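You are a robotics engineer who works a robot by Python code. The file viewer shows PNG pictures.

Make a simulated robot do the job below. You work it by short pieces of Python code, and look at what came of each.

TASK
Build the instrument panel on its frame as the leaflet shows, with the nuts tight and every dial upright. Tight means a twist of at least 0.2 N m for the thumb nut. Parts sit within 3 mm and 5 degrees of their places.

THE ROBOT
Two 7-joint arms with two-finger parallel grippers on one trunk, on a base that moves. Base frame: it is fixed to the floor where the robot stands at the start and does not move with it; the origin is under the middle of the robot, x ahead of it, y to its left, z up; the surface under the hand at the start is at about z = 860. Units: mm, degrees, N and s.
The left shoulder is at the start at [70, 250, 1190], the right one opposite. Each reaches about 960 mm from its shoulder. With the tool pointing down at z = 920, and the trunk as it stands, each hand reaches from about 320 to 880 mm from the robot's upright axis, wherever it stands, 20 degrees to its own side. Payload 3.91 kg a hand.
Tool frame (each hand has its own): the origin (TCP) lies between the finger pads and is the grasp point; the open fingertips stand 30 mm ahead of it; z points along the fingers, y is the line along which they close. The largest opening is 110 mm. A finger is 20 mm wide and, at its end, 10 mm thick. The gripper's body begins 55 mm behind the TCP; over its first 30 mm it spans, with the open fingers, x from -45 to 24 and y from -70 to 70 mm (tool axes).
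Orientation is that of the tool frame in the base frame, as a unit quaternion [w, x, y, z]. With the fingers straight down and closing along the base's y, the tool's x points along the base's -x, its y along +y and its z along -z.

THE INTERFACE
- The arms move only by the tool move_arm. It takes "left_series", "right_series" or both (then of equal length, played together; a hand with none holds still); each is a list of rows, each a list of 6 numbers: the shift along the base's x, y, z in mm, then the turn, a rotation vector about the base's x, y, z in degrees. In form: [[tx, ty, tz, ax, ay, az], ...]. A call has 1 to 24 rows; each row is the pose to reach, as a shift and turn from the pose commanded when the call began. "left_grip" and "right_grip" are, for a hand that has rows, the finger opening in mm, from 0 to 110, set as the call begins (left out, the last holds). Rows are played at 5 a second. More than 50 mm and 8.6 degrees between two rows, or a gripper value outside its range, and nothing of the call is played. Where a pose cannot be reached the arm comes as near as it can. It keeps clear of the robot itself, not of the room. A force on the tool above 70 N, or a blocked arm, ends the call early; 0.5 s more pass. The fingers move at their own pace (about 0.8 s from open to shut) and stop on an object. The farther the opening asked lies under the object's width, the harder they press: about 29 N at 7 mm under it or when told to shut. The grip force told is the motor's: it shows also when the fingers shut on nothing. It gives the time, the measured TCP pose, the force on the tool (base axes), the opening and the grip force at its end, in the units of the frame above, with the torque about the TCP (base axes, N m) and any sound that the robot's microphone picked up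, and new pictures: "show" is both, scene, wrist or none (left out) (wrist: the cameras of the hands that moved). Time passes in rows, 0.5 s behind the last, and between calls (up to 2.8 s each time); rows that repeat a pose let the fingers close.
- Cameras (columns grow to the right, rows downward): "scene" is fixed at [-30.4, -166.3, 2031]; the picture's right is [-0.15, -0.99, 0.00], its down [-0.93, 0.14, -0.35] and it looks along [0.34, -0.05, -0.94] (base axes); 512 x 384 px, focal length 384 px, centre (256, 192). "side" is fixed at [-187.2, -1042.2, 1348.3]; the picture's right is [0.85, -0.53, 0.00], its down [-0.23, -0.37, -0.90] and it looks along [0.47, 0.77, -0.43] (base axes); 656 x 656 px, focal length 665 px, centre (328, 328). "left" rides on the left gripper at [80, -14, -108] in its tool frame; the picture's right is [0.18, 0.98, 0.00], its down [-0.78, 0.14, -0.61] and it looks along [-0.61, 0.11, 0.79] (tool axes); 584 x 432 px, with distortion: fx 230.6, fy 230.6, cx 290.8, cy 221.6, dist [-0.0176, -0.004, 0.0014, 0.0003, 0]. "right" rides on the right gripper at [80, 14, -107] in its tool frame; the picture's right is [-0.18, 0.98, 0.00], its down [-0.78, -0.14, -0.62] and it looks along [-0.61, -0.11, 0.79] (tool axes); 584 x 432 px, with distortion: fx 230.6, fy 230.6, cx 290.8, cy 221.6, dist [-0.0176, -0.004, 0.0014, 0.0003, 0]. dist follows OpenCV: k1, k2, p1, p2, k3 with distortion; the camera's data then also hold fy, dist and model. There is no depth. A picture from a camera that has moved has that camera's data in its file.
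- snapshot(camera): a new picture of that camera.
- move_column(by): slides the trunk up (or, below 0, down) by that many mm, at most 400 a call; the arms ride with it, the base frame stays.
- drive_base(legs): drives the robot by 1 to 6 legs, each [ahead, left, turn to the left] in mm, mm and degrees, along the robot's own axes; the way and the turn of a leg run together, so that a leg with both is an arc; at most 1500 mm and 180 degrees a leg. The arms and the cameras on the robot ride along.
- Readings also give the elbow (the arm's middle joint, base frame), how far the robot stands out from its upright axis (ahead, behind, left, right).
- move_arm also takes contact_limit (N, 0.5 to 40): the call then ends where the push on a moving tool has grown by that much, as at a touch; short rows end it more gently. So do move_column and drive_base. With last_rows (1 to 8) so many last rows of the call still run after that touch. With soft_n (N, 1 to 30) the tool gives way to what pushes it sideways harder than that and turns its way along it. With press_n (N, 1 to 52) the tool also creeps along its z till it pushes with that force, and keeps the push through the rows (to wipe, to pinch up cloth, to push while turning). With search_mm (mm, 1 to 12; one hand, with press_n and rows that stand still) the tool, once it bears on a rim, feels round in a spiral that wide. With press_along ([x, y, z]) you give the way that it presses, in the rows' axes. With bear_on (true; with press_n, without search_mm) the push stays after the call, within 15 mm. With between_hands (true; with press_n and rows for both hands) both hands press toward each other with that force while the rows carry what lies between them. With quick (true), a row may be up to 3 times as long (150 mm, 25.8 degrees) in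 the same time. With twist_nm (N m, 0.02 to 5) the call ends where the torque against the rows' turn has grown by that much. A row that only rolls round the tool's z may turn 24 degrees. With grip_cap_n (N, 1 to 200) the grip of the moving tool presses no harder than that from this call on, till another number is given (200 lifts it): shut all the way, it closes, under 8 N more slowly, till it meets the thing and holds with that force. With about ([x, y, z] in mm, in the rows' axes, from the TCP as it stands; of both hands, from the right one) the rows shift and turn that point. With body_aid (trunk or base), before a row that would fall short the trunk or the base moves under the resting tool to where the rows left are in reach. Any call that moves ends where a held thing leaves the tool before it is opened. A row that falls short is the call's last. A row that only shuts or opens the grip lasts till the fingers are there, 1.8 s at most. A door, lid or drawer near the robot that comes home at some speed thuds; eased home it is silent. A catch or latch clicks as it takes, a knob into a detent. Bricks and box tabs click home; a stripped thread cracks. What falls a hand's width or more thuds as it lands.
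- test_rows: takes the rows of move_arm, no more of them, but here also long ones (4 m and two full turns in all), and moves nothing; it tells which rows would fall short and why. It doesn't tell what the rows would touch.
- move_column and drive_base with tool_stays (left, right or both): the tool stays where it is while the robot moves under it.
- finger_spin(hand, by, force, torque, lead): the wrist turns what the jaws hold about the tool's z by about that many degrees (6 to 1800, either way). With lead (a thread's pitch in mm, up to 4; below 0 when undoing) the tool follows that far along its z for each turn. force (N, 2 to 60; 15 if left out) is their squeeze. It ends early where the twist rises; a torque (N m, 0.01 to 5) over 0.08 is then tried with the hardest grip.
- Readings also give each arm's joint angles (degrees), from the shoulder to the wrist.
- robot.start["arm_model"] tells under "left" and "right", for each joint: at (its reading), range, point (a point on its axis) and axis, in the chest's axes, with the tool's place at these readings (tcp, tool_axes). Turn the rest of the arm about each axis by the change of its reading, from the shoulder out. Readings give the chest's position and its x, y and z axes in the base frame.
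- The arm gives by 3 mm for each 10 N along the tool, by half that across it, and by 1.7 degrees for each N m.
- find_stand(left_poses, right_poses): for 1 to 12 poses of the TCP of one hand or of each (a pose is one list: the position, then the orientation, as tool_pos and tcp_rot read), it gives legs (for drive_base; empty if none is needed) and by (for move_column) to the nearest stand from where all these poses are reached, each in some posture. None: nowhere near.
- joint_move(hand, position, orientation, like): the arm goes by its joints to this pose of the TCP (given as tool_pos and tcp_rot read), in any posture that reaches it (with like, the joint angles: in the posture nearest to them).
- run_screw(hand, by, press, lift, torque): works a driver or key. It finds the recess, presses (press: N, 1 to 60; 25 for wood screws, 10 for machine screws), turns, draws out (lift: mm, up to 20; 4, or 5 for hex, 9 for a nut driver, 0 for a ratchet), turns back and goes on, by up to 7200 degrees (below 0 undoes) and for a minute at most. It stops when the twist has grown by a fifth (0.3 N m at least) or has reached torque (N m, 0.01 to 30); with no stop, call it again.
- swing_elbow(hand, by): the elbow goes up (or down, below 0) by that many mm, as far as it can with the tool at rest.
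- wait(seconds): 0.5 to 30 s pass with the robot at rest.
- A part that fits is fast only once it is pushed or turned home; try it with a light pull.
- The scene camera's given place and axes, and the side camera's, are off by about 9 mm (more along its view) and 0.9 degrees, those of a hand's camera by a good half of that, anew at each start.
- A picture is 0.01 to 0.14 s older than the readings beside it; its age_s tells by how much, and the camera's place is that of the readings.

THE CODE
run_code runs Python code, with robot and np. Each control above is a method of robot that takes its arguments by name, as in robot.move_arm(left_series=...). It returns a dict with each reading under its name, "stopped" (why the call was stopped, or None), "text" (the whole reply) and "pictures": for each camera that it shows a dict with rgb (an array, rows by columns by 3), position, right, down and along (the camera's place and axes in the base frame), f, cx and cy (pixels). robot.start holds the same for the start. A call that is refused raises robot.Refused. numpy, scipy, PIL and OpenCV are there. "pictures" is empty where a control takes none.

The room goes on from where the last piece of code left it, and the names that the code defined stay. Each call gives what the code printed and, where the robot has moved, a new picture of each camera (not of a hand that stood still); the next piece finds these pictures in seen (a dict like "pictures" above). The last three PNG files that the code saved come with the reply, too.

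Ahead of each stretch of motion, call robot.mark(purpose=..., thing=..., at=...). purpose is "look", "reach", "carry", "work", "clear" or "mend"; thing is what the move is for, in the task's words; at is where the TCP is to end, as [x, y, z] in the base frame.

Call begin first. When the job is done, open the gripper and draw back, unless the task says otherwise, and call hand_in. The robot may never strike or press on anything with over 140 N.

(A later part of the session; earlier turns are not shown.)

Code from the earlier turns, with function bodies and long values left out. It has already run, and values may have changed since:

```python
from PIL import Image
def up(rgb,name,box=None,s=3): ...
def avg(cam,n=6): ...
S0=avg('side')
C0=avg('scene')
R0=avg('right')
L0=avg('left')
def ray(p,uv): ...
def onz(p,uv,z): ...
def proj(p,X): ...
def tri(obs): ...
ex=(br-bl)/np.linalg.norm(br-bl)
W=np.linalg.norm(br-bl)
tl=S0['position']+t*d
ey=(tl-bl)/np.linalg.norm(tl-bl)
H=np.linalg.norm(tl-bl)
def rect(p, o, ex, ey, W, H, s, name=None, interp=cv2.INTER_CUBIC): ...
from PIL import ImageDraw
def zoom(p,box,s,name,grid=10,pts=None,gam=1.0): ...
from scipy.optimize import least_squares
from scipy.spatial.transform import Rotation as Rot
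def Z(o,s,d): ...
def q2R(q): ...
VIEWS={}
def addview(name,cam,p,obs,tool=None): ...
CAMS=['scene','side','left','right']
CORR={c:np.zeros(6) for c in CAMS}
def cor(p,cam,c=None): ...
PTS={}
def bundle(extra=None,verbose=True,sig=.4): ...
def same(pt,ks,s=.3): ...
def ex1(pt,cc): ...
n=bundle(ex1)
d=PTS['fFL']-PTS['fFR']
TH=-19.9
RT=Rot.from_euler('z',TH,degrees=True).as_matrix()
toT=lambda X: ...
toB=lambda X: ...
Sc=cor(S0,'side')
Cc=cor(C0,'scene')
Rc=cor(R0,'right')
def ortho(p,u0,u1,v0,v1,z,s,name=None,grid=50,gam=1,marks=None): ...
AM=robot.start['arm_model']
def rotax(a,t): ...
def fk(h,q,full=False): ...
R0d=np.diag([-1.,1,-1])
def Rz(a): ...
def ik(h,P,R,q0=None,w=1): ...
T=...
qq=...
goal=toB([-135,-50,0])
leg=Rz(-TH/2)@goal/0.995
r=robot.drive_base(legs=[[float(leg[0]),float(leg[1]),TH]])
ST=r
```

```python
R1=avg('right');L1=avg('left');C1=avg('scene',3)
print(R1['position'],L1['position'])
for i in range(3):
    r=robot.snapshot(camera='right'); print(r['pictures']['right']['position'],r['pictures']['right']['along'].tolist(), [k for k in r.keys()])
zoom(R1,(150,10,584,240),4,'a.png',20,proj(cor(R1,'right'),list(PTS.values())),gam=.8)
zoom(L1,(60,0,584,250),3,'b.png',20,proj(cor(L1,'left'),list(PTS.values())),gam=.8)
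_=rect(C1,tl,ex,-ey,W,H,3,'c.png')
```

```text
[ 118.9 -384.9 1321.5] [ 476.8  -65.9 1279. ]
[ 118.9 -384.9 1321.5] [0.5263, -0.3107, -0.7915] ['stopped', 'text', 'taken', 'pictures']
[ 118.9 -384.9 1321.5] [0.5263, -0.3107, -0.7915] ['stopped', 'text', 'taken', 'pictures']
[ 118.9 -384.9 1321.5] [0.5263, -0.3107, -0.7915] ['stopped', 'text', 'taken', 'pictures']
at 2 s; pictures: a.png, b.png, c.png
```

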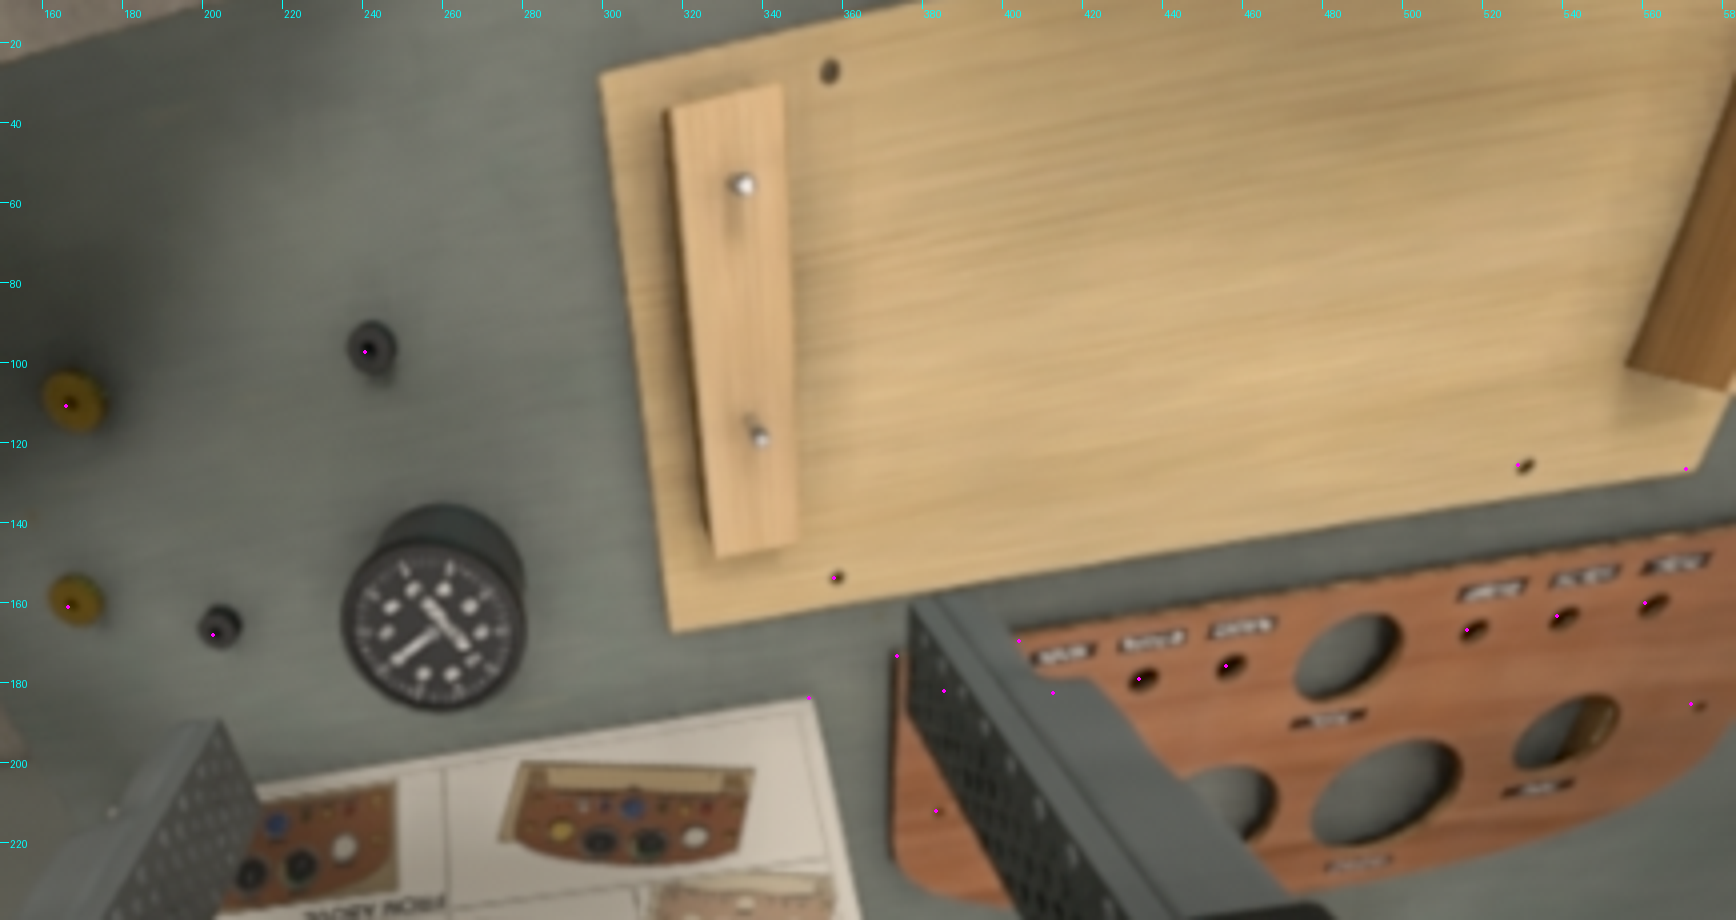

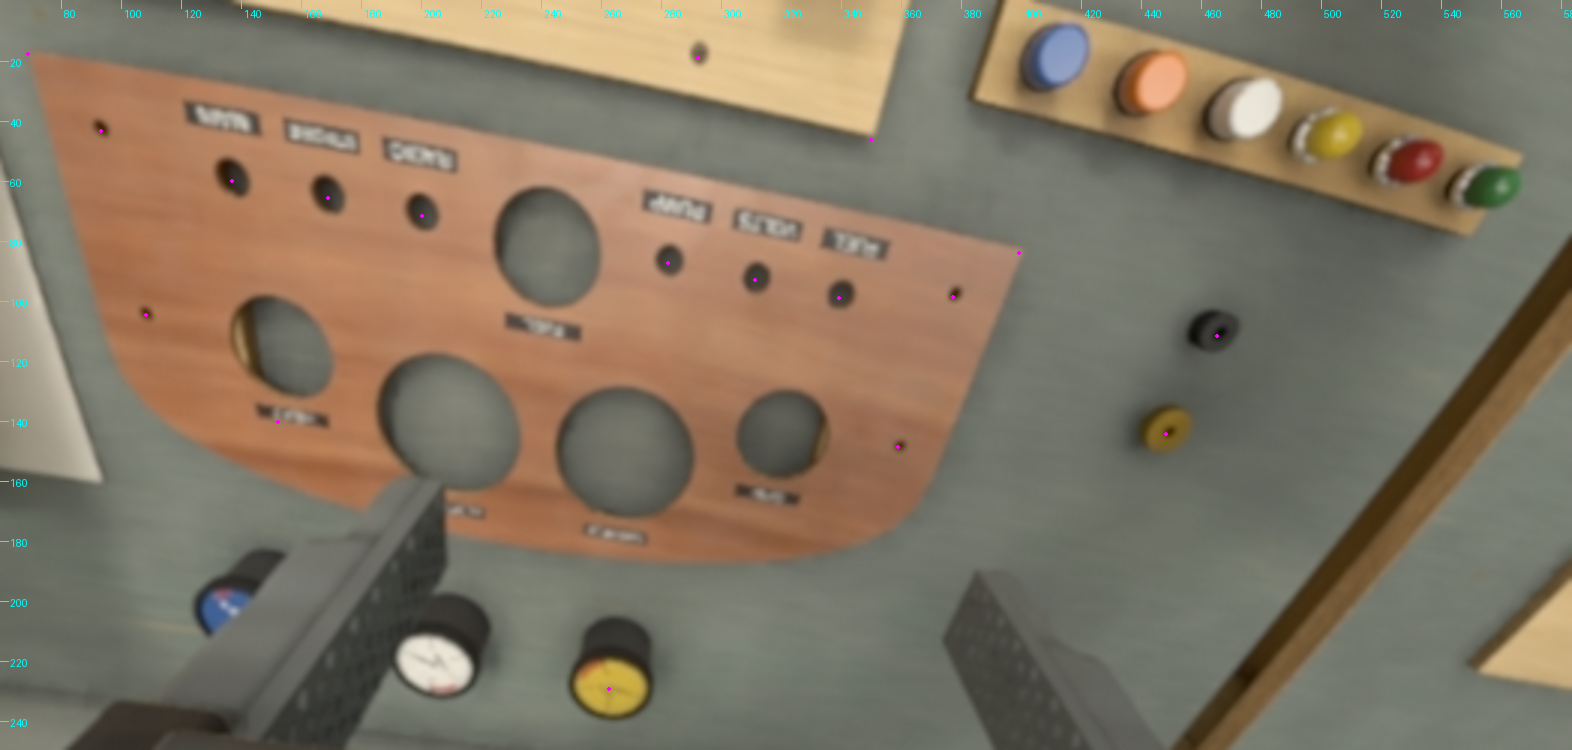

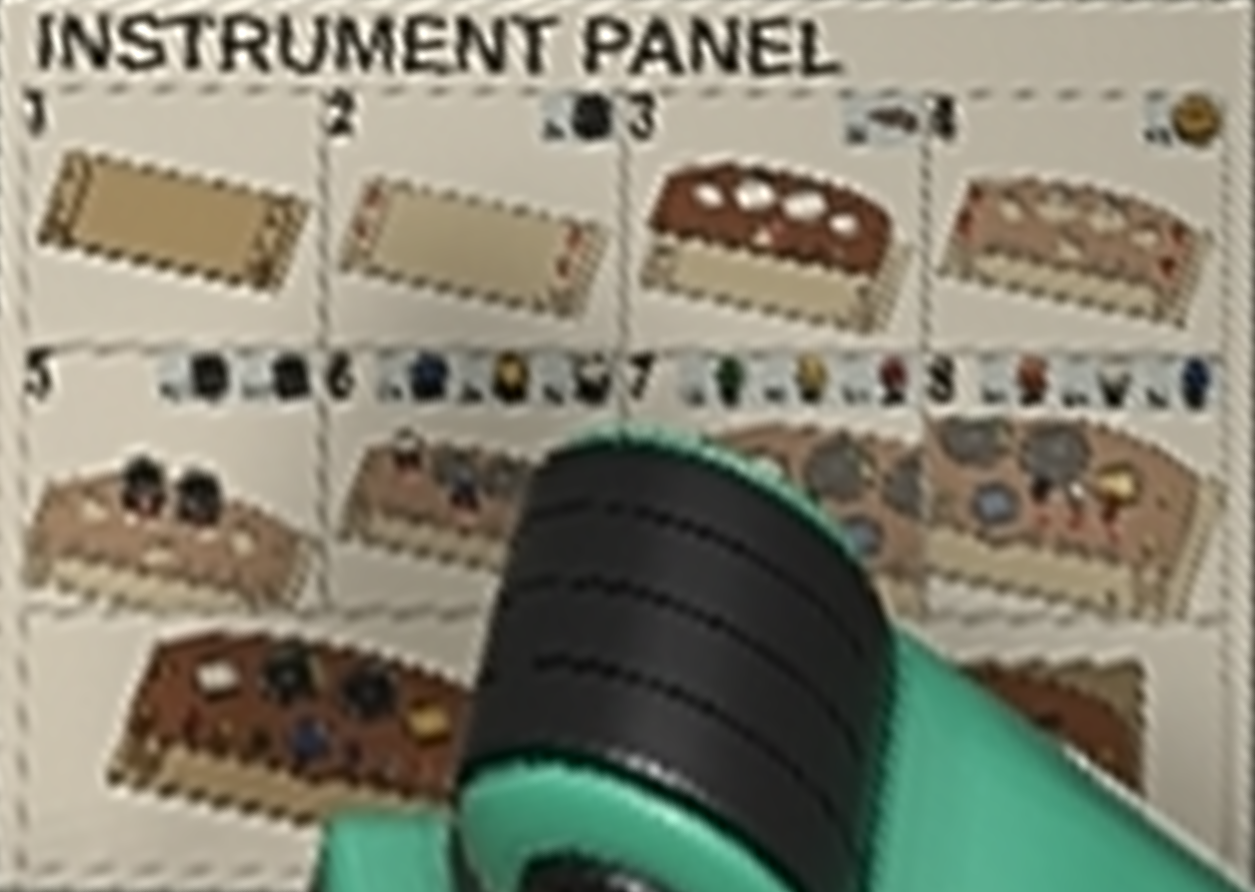

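```python
addview('R1','right',R1,Z((150,10),4,dict(nuC=(70,403),nuD=(71,603),spC=(368,349),spD=(216,630),fNR=(830,71),fFR=(837,577),fFL=(1525,465),cFL=(1697,471),cNR=(600,74),cFR=(672,633),k2=(1143,679),k1=(1231,666),l3=(1473,631),l2=(1564,618),l1=(1653,605),pFL=(1697,707),lfBL=(813,697),tNR=(743,185),tFR=(761,438))))
addview('L1','left',L1,Z((60,0),3,dict(pNR=(101,128),pFR=(146,313),k3=(232,177),k2=(328,194),k1=(422,212),l3=(669,260),l2=(756,277),l1=(841,294),pNL=(955,294),pFL=(900,445),fFL=(699,53),cFL=(874,137),qNL=(1023,248),qNR=(27,51),spB=(1220,333),nuB=(1169,433),dY=(611,688),dW=(435,664),kB=(1062,52),kO=(1160,80),kW=(1256,107))))
addview('R0','right',R0,Z((200,0),4,dict(dW=(457,918),dB=(253,870),kB=(1315,298),kO=(1408,325),kW=(1495,353))))
addview('S0','side',S0,Z((210,200),5,dict(cNR=(210,1079),tNR=(328,717),tFR=(624,690),bNR=(332,820),bFR=(625,791),kB=(526,255),kO=(505,221),kW=(487,190),cNL=(81,409))))
addview('C0','scene',C0,Z((50,70),6,dict(cFR=(1657,793),nuA=(516,892))))
zoom(C1,(150,80,340,280),7,'a.png',10,gam=.9)
def toolcam(h):
    # nominal camera in tool frame from start data
    p=robot.start['pictures'][h]; R=q2R(robot.start[h+'_tcp_rot']); t=np.array(robot.start[h+'_tool_pos'])
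    q=dict(p); q['position']=R.T@(p['position']-t)
    for k in('right','down','along'): q[k]=R.T@p[k]
    return q
for h in('left','right'):
    q=toolcam(h); print(h,q['position'],q['right'].round(4).tolist(),q['down'].round(4).tolist(),q['along'].round(4).tolist())
    R=q2R(ST[h+'_tcp_rot']); p=L1 if h=='left' else R1
    print(R.T@(p['position']-np.array(ST[h+'_tool_pos'])),[(R.T@p[k]).round(4).tolist() for k in('right','down','along')])
tips=[[x,y,30] for x in(-10,10) for y in(-55,55)]
zoom(R1,(140,140,480,290),5,'b.png',20,proj(cor(toolcam('right'),'right'),tips),gam=.7)
zoom(L0,(110,140,470,290),5,'c.png',20,proj(cor(toolcam('left'),'left'),tips),gam=.7)
```

```text
left [  79.8  -15.3 -106.5] [0.1759, 0.9844, -0.0008] [-0.7757, 0.1381, -0.6158] [-0.6061, 0.109, 0.7879]
[  79.1  -14.2 -107.2] [[0.179, 0.9838, 0.0023], [-0.7758, 0.1426, -0.6146], [-0.6051, 0.1083, 0.7888]]
right [  80.    15.3 -105.7] [-0.1784, 0.984, 0.0008] [-0.7751, -0.1401, -0.6163] [-0.6063, -0.1106, 0.7875]
[  79.3   15.1 -108.4] [[-0.1814, 0.9834, -0.0011], [-0.7749, -0.1437, -0.6155], [-0.6056, -0.1108, 0.7881]]
at 2 s; pictures: a.png, b.png, c.png
```

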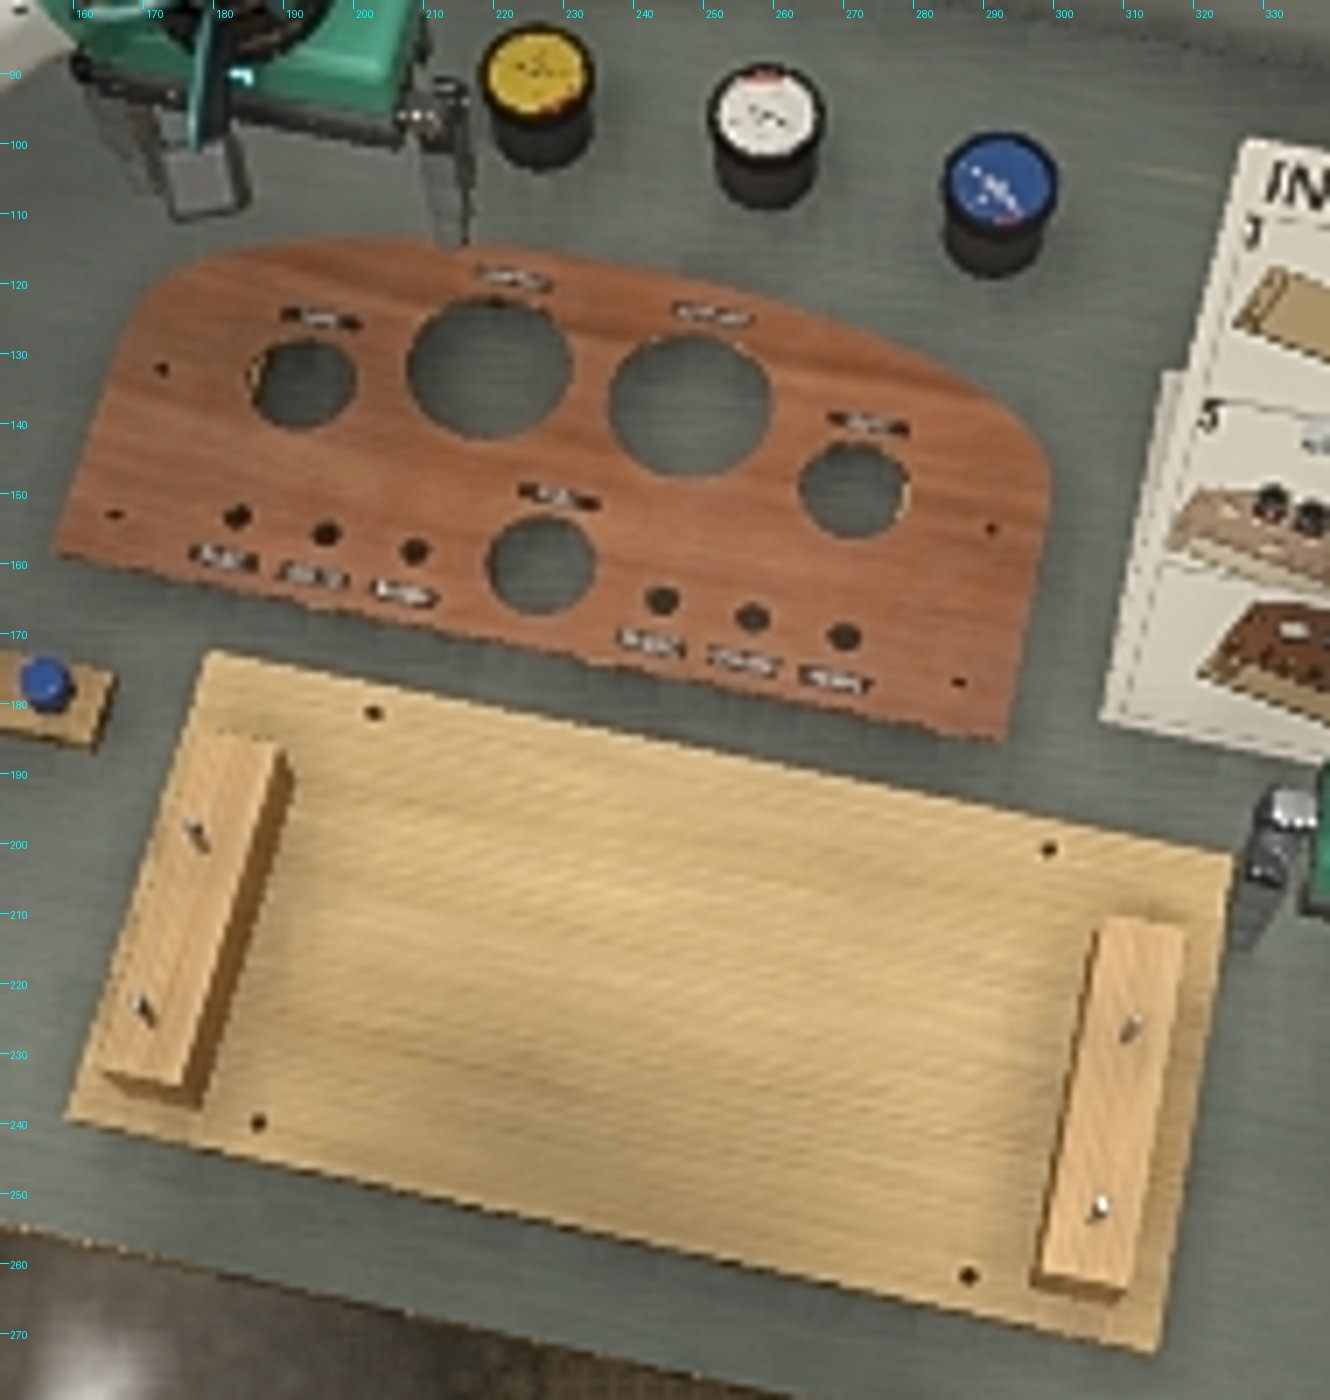

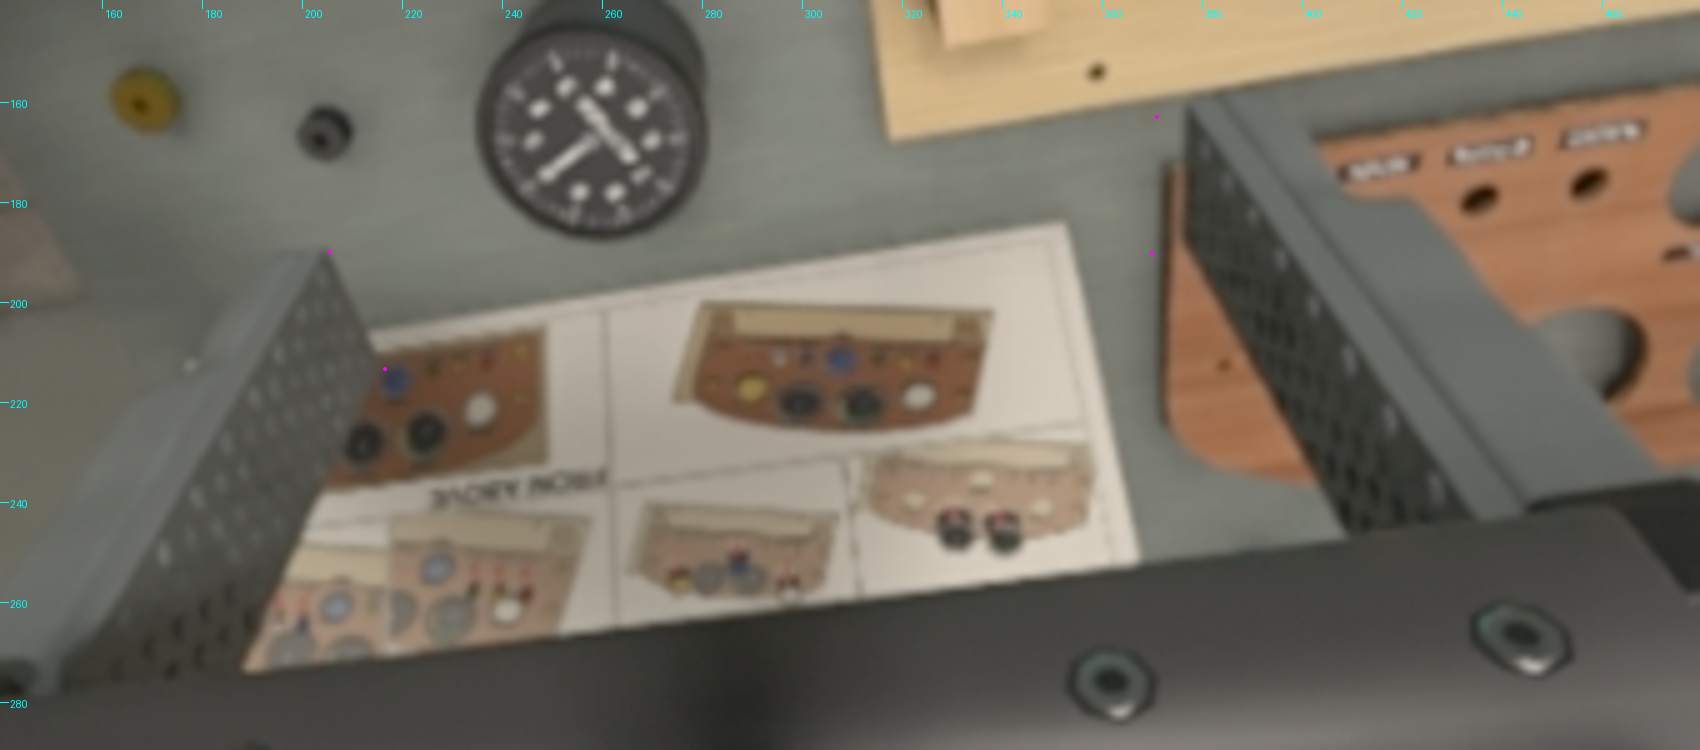

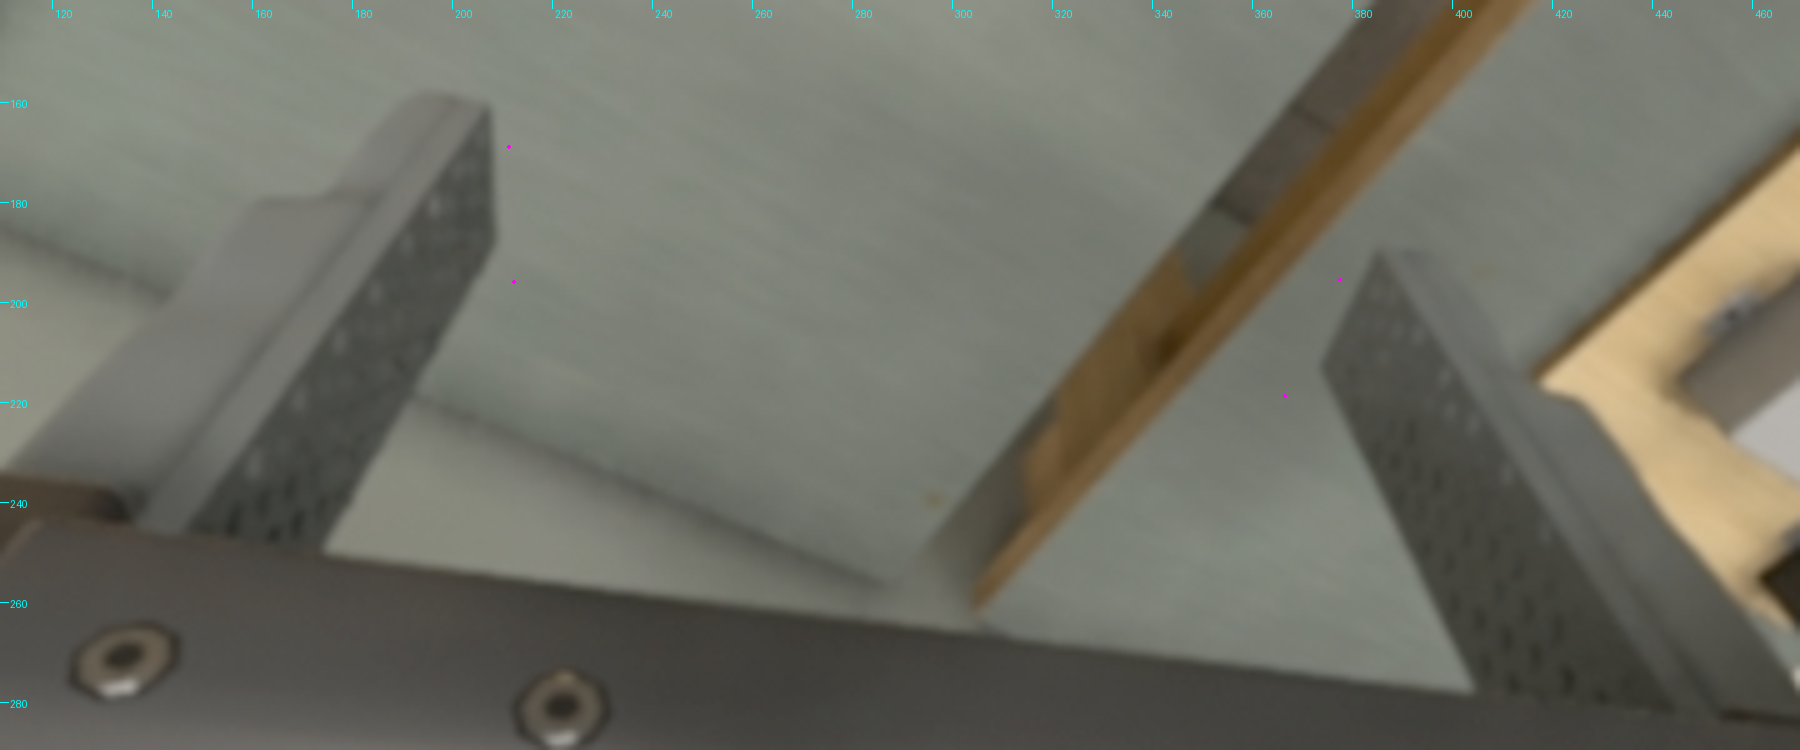

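```python
addview('C0','scene',C0,Z((150,80),7,dict(fNR=(969,1275),cNR=(1157,1352),cNL=(63,1117),dW=(766,113),dB=(1000,181),tNR=(1102,1205),tFR=(1136,1021),kB=(43,679))))
def mount(h):
    s=-1 if h=='left' else 1
    Rr=Rz(s*10.3); t=np.radians(38)
    return dict(position=np.array([80,s*14.5,-107.5]),right=Rr@[0,1,0],down=Rr@[-np.cos(t),0,-np.sin(t)],along=Rr@[-np.sin(t),0,np.cos(t)],f=230.6,fy=230.6,cx=290.8,cy=221.6,dist=R1['dist'])
print(mount('left'))
FING={'left':[([10,-55,30],Z((110,140),5,dict(a=(490,103)))['a']),([-10,-55,30],Z((110,140),5,dict(a=(496,240)))['a']),([10,55,30],Z((110,140),5,dict(a=(1379,247)))['a']),([-10,55,30],Z((110,140),5,dict(a=(1319,364)))['a'])],
      'right':[([10,55,30],Z((140,140),5,dict(a=(1185,103)))['a']),([-10,55,30],Z((140,140),5,dict(a=(1185,243)))['a']),([10,-55,30],Z((140,140),5,dict(a=(325,247)))['a']),([-10,-55,30],Z((140,140),5,dict(a=(384,362)))['a'])]}
VC={}
def vcam(name):
    v=VIEWS[name]; q=cor(v['p'],v['cam'])
    return cor(q,v['cam'],VC[name]) if name in VC else q
def bundle(extra=None,verbose=True,sig=.3,sp=.4,sr=.08):
    cnt={}
    for v in VIEWS.values():
        for k in v['obs']: cnt[k]=cnt.get(k,0)+1
    names=[k for k,n in cnt.items() if n>1]
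    for k in names:
        if k not in PTS: PTS[k]=tri([(cor(v['p'],v['cam']),v['obs'][k]) for v in VIEWS.values() if k in v['obs']])[0]
    mv=[k for k,v in VIEWS.items() if v['cam'] in('left','right')]
    x0=np.concatenate([CORR[c] for c in CAMS]+[PTS[k] for k in names]+[VC.get(k,np.zeros(6)) for k in mv]); o=24+3*len(names)
    def f(x,rep=False):
        cc={c:x[6*i:6*i+6] for i,c in enumerate(CAMS)}; pt={k:x[24+3*i:27+3*i] for i,k in enumerate(names)}
        vc={k:x[o+6*i:o+6*i+6] for i,k in enumerate(mv)}
        r=[]
        for vn,v in VIEWS.items():
            ks=[k for k in v['obs'] if k in pt]
            q=cor(v['p'],v['cam'],cc[v['cam']]+vc.get(vn,0))
            if vn in vc: r.append(vc[vn]/np.array([sp]*3+[sr]*3))
            if not ks: continue
            e=proj(q,[pt[k] for k in ks])-np.array([v['obs'][k] for k in ks])
            if rep: print(vn,'rms %.2f'%np.sqrt((e**2).mean()),{k:np.round(a,1).tolist() for k,a in zip(ks,e) if np.abs(a).max()>.7},np.round(vc.get(vn,0),2).tolist())
            r.append(e.ravel()/v.get('sig',sig))
        for c in CAMS:
            s=1 if c in('scene','side') else .55
            r.append(cc[c]/(s*np.array([5,5,9,.55,.55,.55])))
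        for h in FING:
            e=proj(cor(mount(h),h,cc[h]),[a for a,b in FING[h]])-np.array([b for a,b in FING[h]])
            if rep: print(h,'fingers',e.round(1).tolist())
            r.append(e.ravel()/.6)
        if extra: r.append(np.array(extra(pt,cc),float).ravel())
        return np.concatenate(r)
    s=least_squares(f,x0,loss='soft_l1',f_scale=2)
    for i,c in enumerate(CAMS): CORR[c]=s.x[6*i:6*i+6]
    for i,k in enumerate(names): PTS[k]=s.x[24+3*i:27+3*i]
    for i,k in enumerate(mv): VC[k]=s.x[o+6*i:o+6*i+6]
    if verbose:
        f(s.x,True)
        for c in CAMS: print(c,np.round(CORR[c],2).tolist())
    return names
def ex1(pt,cc):
    return same(pt,['pNL','pFL','pNR','pFR','l1','l2','l3','k1','k2','k3','qNL','qNR'])+same(pt,['fNL','fFL','fFR','fNR','cFL','cFR','cNR','cNL'])+same(pt,['spA','spB','spC','spD'])+same(pt,['nuA','nuB','nuC','nuD'])+same(pt,['tNL','tFL','tNR','tFR'],.6)
n=bundle(ex1)
for k in sorted(n): print(k,toT(PTS[k]))
```

```text
{'position': array([  80. ,  -14.5, -107.5]), 'right': array([0.2, 1. , 0. ]), 'down': array([-0.8,  0.1, -0.6]), 'along': array([-0.6,  0.1,  0.8]), 'f': 230.6, 'fy': 230.6, 'cx': 290.8, 'cy': 221.6, 'dist': array([-0., -0.,  0.,  0.,  0.])}
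S0 rms 0.16 {} 0
C0 rms 0.14 {} 0
R0 rms 0.14 {} [-0.13, 0.31, -0.22, -0.05, -0.0, 0.07]
L0 rms 0.07 {} [-0.16, -0.12, -0.06, 0.04, -0.03, -0.03]
R1 rms 0.13 {} [0.05, -0.08, 0.09, 0.01, -0.05, -0.08]
L1 rms 0.12 {} [0.33, -0.16, 0.13, 0.01, 0.04, 0.04]
left fingers [[-0.1, -0.9], [0.1, 1.3], [-0.0, -0.6], [-0.3, 1.3]]
right fingers [[0.3, -0.4], [-0.9, 0.1], [0.5, -0.6], [0.2, 0.6]]
scene [3.41, -3.59, -7.88, -0.34, -0.13, -0.44]
side [-0.6, 7.24, -6.02, 0.27, 0.06, 0.28]
left [-3.11, 0.77, 12.86, 0.16, -0.31, 0.11]
right [2.28, 0.06, 7.61, -0.46, -0.62, -0.06]
bFL [351.9 141.1 918.8]
bNL [271.6 142.2 918.6]
cFL [462.6 180.9 868.1]
cFR [ 461.4 -309.4  868.1]
cNL [232.7 181.7 868. ]
cNR [ 230.7 -309.1  867.9]
dB [ 774.5 -142.   896.1]
dW [781.2 -22.  907.1]
dY [780.6  94.6 908.2]
fFL [447.2  95.6 868.2]
fFR [ 446.2 -224.7  868.1]
fNL [246.9  97.1 868.2]
fNR [ 245.6 -224.   868.2]
k1 [527.7 -24.8 877.5]
k2 [527.5 -68.8 877.5]
k3 [ 527.5 -113.   877.5]
kB [422.2 241.8 897. ]
kO [422.5 286.5 897.3]
kW [422.7 332.5 896.7]
l1 [528.1 183.2 877.5]
l2 [528.  139.1 877.5]
l3 [528.1  95.  877.5]
lfBL [ 516.6 -237.9  861.9]
nuB [563.  392.4 873.1]
nuC [ 297.9 -561.1  873.1]
nuD [ 385.7 -608.8  873.1]
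pFL [597.5 239.8 877.4]
pFR [ 595.9 -170.4  877.4]
pNL [517.6 240.4 877.5]
pNR [ 516.2 -169.9  877.4]
qNL [492.6 265.1 877.3]
qNR [ 491.  -195.2  877.3]
spA [244.8 485.1 871.3]
spB [509.6 390.4 871.2]
spC [ 303.7 -422.9  871.3]
spD [ 414.8 -542.7  871.3]
tFL [352.2 142.  949.5]
tFR [ 350.5 -269.5  949.3]
tNL [272.5 142.9 949.3]
tNR [ 270.6 -269.7  949.7]
at 2 s; pictures: none, as the robot has not moved
```

```python
from scipy.spatial.transform import Slerp
def Mof(p):
    M=np.stack([p['right'],p['down'],p['along']],1); U,_,Vt=np.linalg.svd(M); return U@Vt
def toolof(p,h):
    m=mount(h); R=Mof(p)@Mof(m).T; return p['position']-R@m['position'],R
def pose(h):
    return toolof(robot.snapshot(camera=h)['pictures'][h],h)
def Ryaw(y): return Rz(TH+y)@R0d
def yawof(R): 
    y=R[:,1]; return (np.degrees(np.arctan2(-y[0],y[1]))-TH+180)%360-180
def tiltof(R): return np.degrees(toT(R[:,2])[:2])
def show(h,PR=None):
    P,R=PR or pose(h); print(h,'T',toT(P).round(2).tolist(),'yaw %.2f'%yawof(R),'tilt',tiltof(R).round(2).tolist())
def rounded(pts,rad):
    pts=[np.array(p,float) for p in pts]; out=[pts[0]]
    for i in range(1,len(pts)-1):
        a,b,c=pts[i-1],pts[i],pts[i+1]; la=np.linalg.norm(b-a); lc=np.linalg.norm(c-b)
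        r=rad[i-1] if hasattr(rad,'__len__') else rad
        p0=b+(a-b)*min(r/la,.5 if i>1 else .6); p1=b+(c-b)*min(r/lc,.5 if i<len(pts)-2 else .6)
        for t in np.linspace(0,1,15): out.append((1-t)**2*p0+2*t*(1-t)*b+t*t*p1)
    out.append(pts[-1]); return np.array(out)
def ease(n,a=.25):
    t=(np.arange(n*20)+.5)/(n*20); v=np.minimum(1,np.minimum(t,1-t)/a+.15); s=np.cumsum(v); return (s/s[-1])[19::20]
def plan(h,way,yaw=None,rad=60,span=(0,1),dyaw=None,PR=None,R1=None):
    P,R=PR or pose(h); c=rounded([P]+[toB(w) for w in way],rad)
    s=np.concatenate([[0],np.cumsum(np.linalg.norm(np.diff(c,axis=0),axis=1))])
    y0=yawof(R)
    if dyaw is None: dyaw=0 if yaw is None else (yaw-y0+180)%360-180
    Rg=Ryaw(y0+dyaw) if R1 is None else R1
    fix=Rot.from_matrix(Rg@(Rz(dyaw)@R).T).as_rotvec()
    if yaw is None and dyaw==0 and R1 is None: fix=fix*0
    def rows(n):
        out=[]
        for e in ease(n):
            p=np.array([np.interp(e*s[-1],s,c[:,i]) for i in range(3)])-P
            g=np.clip((e-span[0])/(span[1]-span[0]),0,1)
            rv=(Rot.from_rotvec(fix*g)*Rot.from_euler('z',dyaw*g,degrees=True)).as_rotvec(degrees=True)
            out.append([float(x) for x in list(p)+list(rv)])
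        return out
    return rows
def okrows(rw,step,ang=8.3):
    a=np.array([[0]*6]+rw); d=np.linalg.norm(np.diff(a[:,:3],axis=0),axis=1).max()
    r=Rot.from_rotvec(a[:,3:],degrees=True); g=np.degrees((r[1:]*r[:-1].inv()).magnitude()).max()
    return d<=step and g<=ang
LAST={}
def brief(r):
    s='t=%.1f stopped=%s'%(r['clock'],r['stopped'])
    for h in('left','right'):
        s+='\n %s T%s yaw %.1f F(T)%s M(T)%s w %.1f g %.1f q%s'%(h,toT(r[h+'_tool_pos']),yawof(q2R(r[h+'_tcp_rot'])),toT(r[h+'_force']),toT(r[h+'_ft_torque']).round(2).tolist(),r[h+'_width'],r[h+'_gripper_force'],np.round(r[h+'_joint angles']).astype(int).tolist())
    known=('clock','left_','right_','trunk travel','robot x','stands out','chest')
    ext=[l for l in r['text'].split('\n') if not l.startswith(known)]
    print(s,*ext,sep='\n ')
def go(left=None,right=None,step=45,nmin=2,hold=0,test=False,quiet=False,**kw):
    pl={h:p for h,p in(('left',left),('right',right)) if p is not None}
    for n in range(nmin,25):
        rw={h:p(n) for h,p in pl.items()}
        if all(okrows(x,step) for x in rw.values()): break
    else: raise Exception('too long')
    a={h+'_series':x+[x[-1]]*hold for h,x in rw.items()}
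    if test:
        t=robot.test_rows(**a); print(n,t['text']); return t
    r=robot.move_arm(**a,**kw); LAST.update(r)
    if not quiet: print('rows',n); brief(r)
    return r
def mark(purpose,thing,atT): robot.mark(purpose=purpose,thing=thing,at=[round(float(x),1) for x in toB(atT)])
def T_(k): return toT(PTS[k])
show('left');show('right')
a=T_('spA');c=T_('spC')
pl=plan('left',[[a[0]+20,a[1]-25,1050],[a[0],a[1],940]],yaw=45,rad=100); pr=plan('right',[[c[0],c[1],940]],yaw=-45)
t=go(pl,pr,test=True)
```

```text
left T [550.2, 114.74, 1171.08] yaw -0.12 tilt [-0.31, 0.04]
right T [322.11, -336.33, 1213.54] yaw -0.29 tilt [-0.33, 0.01]
16 every row is in reach
at 2 s; pictures: scene, side
```

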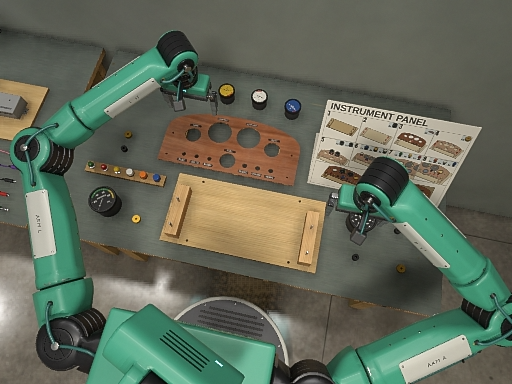

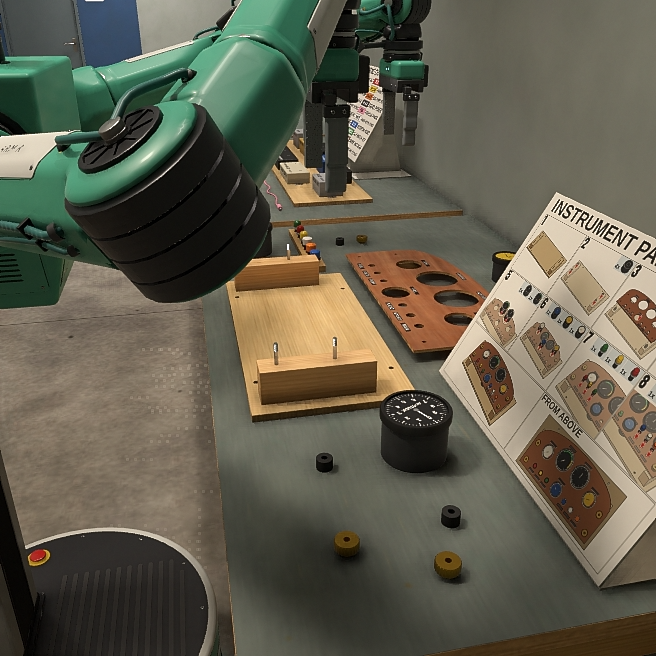

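```python
mark('reach','spacers',[a[0],a[1],892])
r=go(pl,pr,left_grip=36,right_grip=36)
R2=avg('right',4);L2=avg('left',4)
show('left',toolof(L2,'left'));show('right',toolof(R2,'right'))
zoom(R2,(150,60,450,290),5,'a.png',20,proj(cor(R2,'right'),list(PTS.values())),gam=.7)
zoom(L2,(150,60,450,290),5,'b.png',20,proj(cor(L2,'left'),list(PTS.values())),gam=.7)
```

```text
rows 16
t=5.9 stopped=None
 left T[241.6 484.7 943.2] yaw 45.1 F(T)[-0.2  0.   0.2] M(T)[-0.04, 0.01, 0.0] w 36.3 g 0.0 q[85, 100, -94, 120, -94, 82, -114]
 right T[ 297.7 -423.5  941.4] yaw -44.9 F(T)[ 0.1  0.4 -0.2] M(T)[0.02, 0.01, 0.01] w 35.8 g 0.0 q[84, 78, -93, 126, -96, 84, -86]
 left joints allow a turn about the tool's z of: [50.0, -280.0]
 right joints allow a turn about the tool's z of: [250.0, -80.0]
left T [240.64, 482.94, 942.9] yaw 45.17 tilt [-0.07, 0.05]
right T [299.49, -424.08, 942.55] yaw -45.01 tilt [0.13, 0.05]
at 6 s; pictures: scene, right, left, side, a.png, b.png
```

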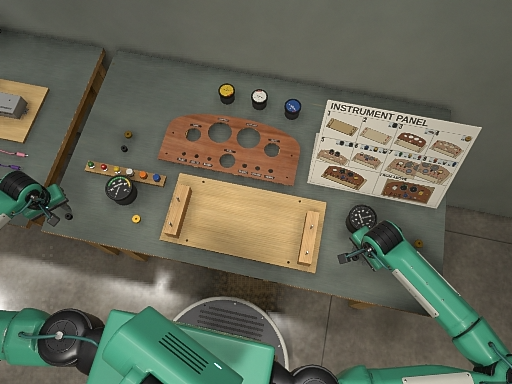

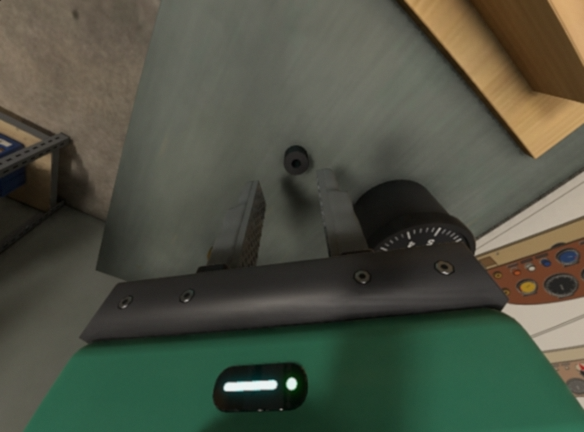

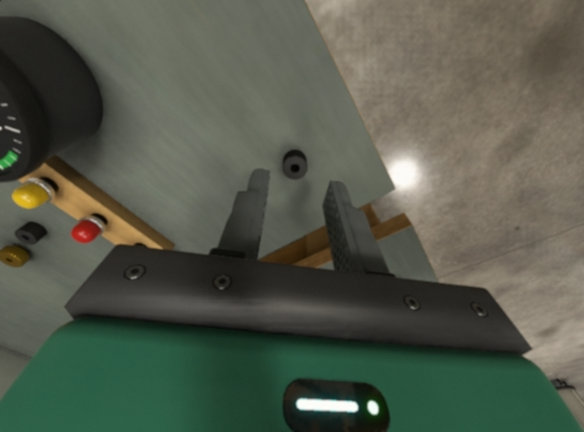

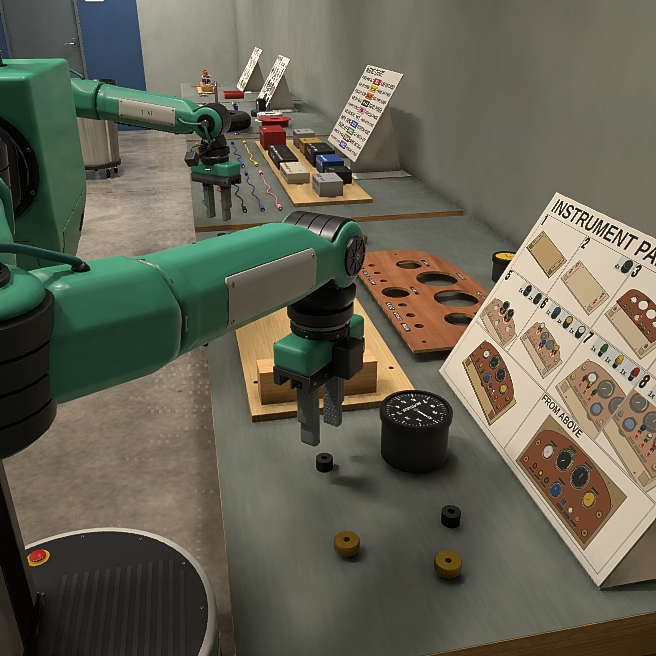

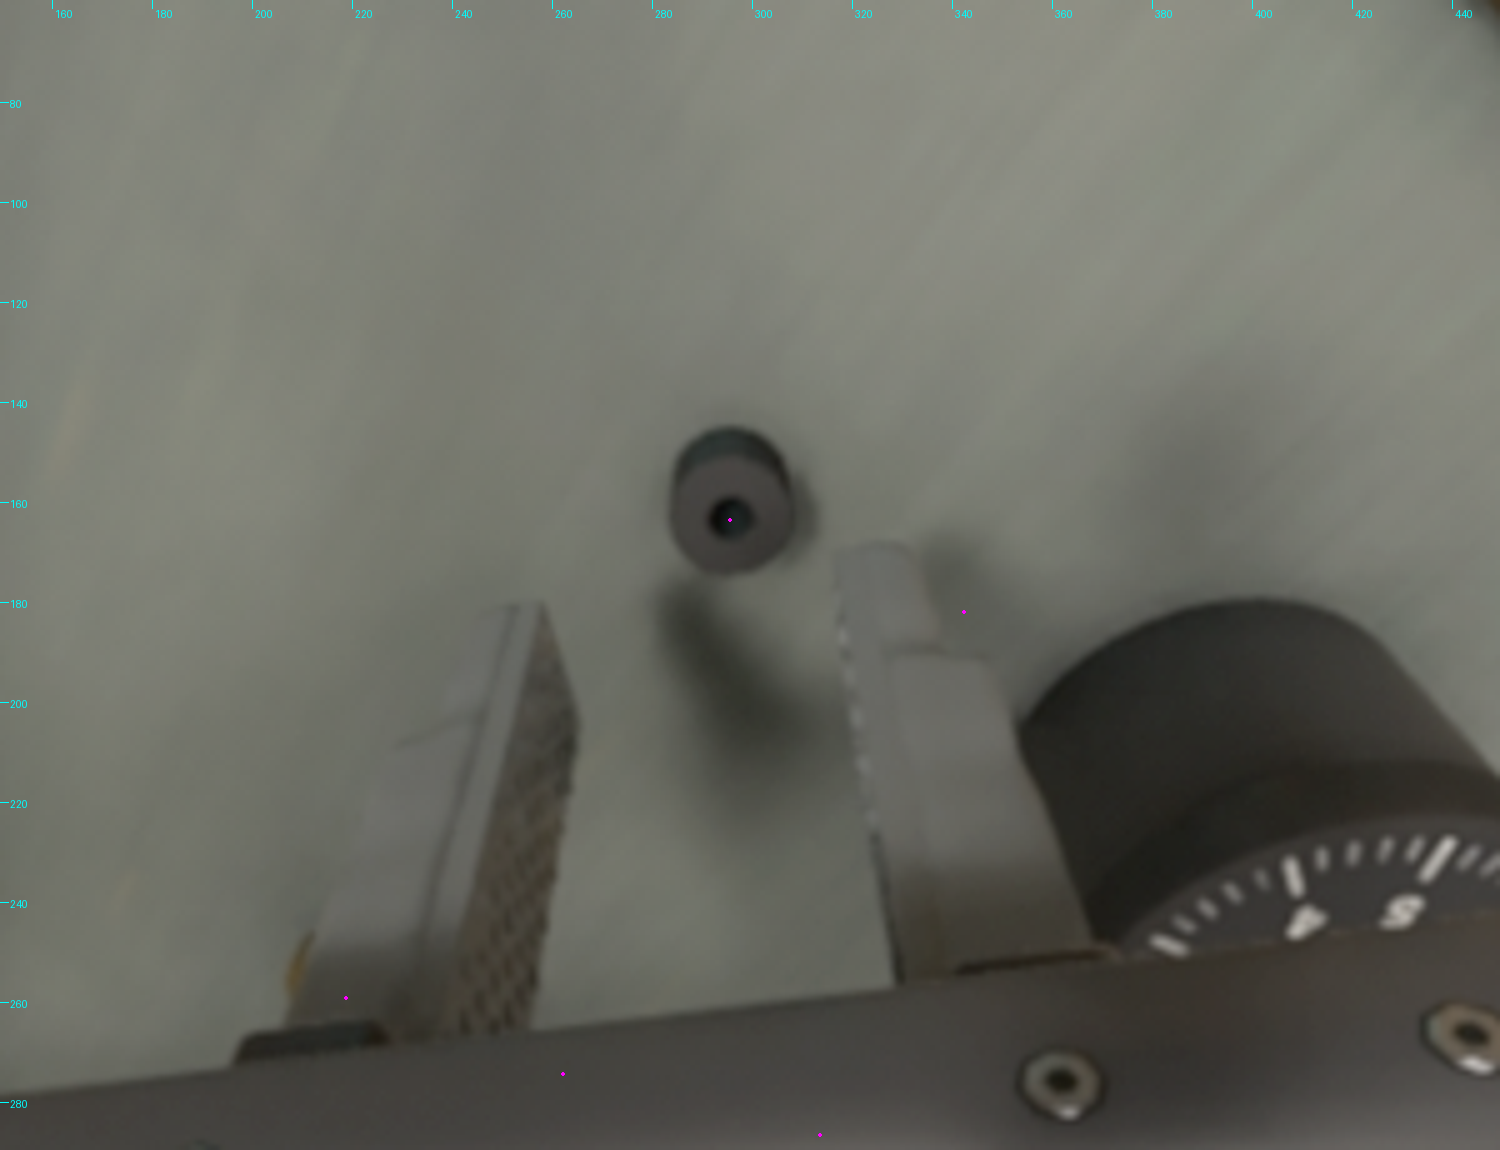

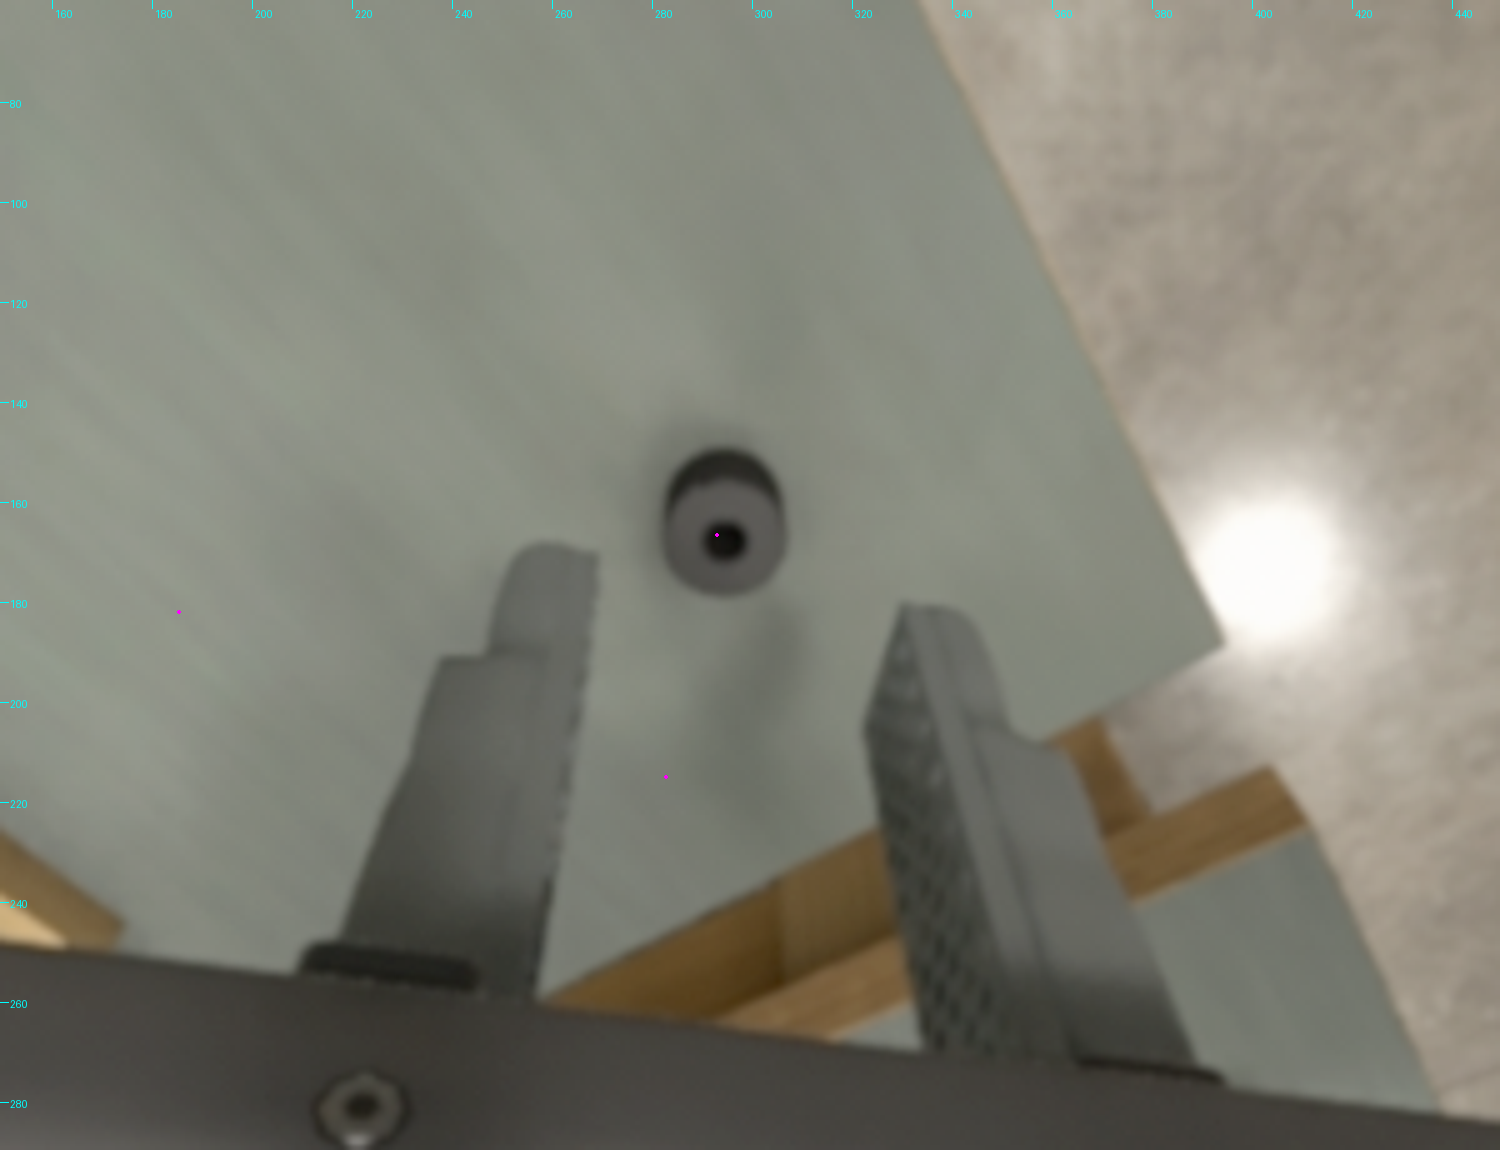

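```python
print(r['text'])
C2=avg('scene',3); S2=avg('side',3)
a1=zoom(C1,(0,130,190,260),6,None,10); a2=zoom(C2,(0,130,190,260),6,None,10)
im=Image.new('RGB',(a1.width,a1.height*2)); im.paste(a1,(0,0)); im.paste(a2,(0,a1.height)); im.save('a.png')
zoom(L2,(0,0,300,300),4,'b.png',20,proj(cor(L2,'left'),list(PTS.values())),gam=.7)
zoom(S2,(170,90,400,300),5,'c.png',20,gam=.8)
```

```text
clock: 5.9
left_tool_pos: [392.2, 373.5, 943.2]
left_tcp_rot: [0.0, -0.218, 0.976, 0.001]
left_force: [-0.2, 0.1, 0.2]
left_ft_torque: [-0.03, 0.02, 0.0]
left_width: 36.3
left_gripper_force: 0.0
left_joint angles: [84.8, 99.7, -94.0, 120.5, -94.1, 81.6, -113.6]
left_elbow: [99.4, 600.4, 1191.1]
right_tool_pos: [135.8, -499.6, 941.4]
right_tcp_rot: [0.0, 0.536, 0.844, 0.0]
right_force: [0.2, 0.4, -0.2]
right_ft_torque: [0.02, 0.0, 0.01]
right_width: 35.8
right_gripper_force: 0.0
right_joint angles: [84.2, 77.7, -92.8, 126.1, -96.2, 83.7, -86.4]
right_elbow: [-197.1, -659.5, 1177.4]
left joints allow a turn about the tool's z of: [50.0, -280.0]
right joints allow a turn about the tool's z of: [250.0, -80.0]
trunk travel left (down, up): [-625.0, 315.0]
robot x, y, heading: [-143.5, -3.9, -20.1]
stands out: [491.0, 290.0, 715.0, 710.0]
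chest position: [-140.7, -1.3, 1185.5]
chest axes: [[0.9391, -0.3436, -0.0021], [0.3436, 0.9391, -0.0003], [0.0021, -0.0004, 1.0]]
at 6 s; pictures: a.png, b.png, c.png
```

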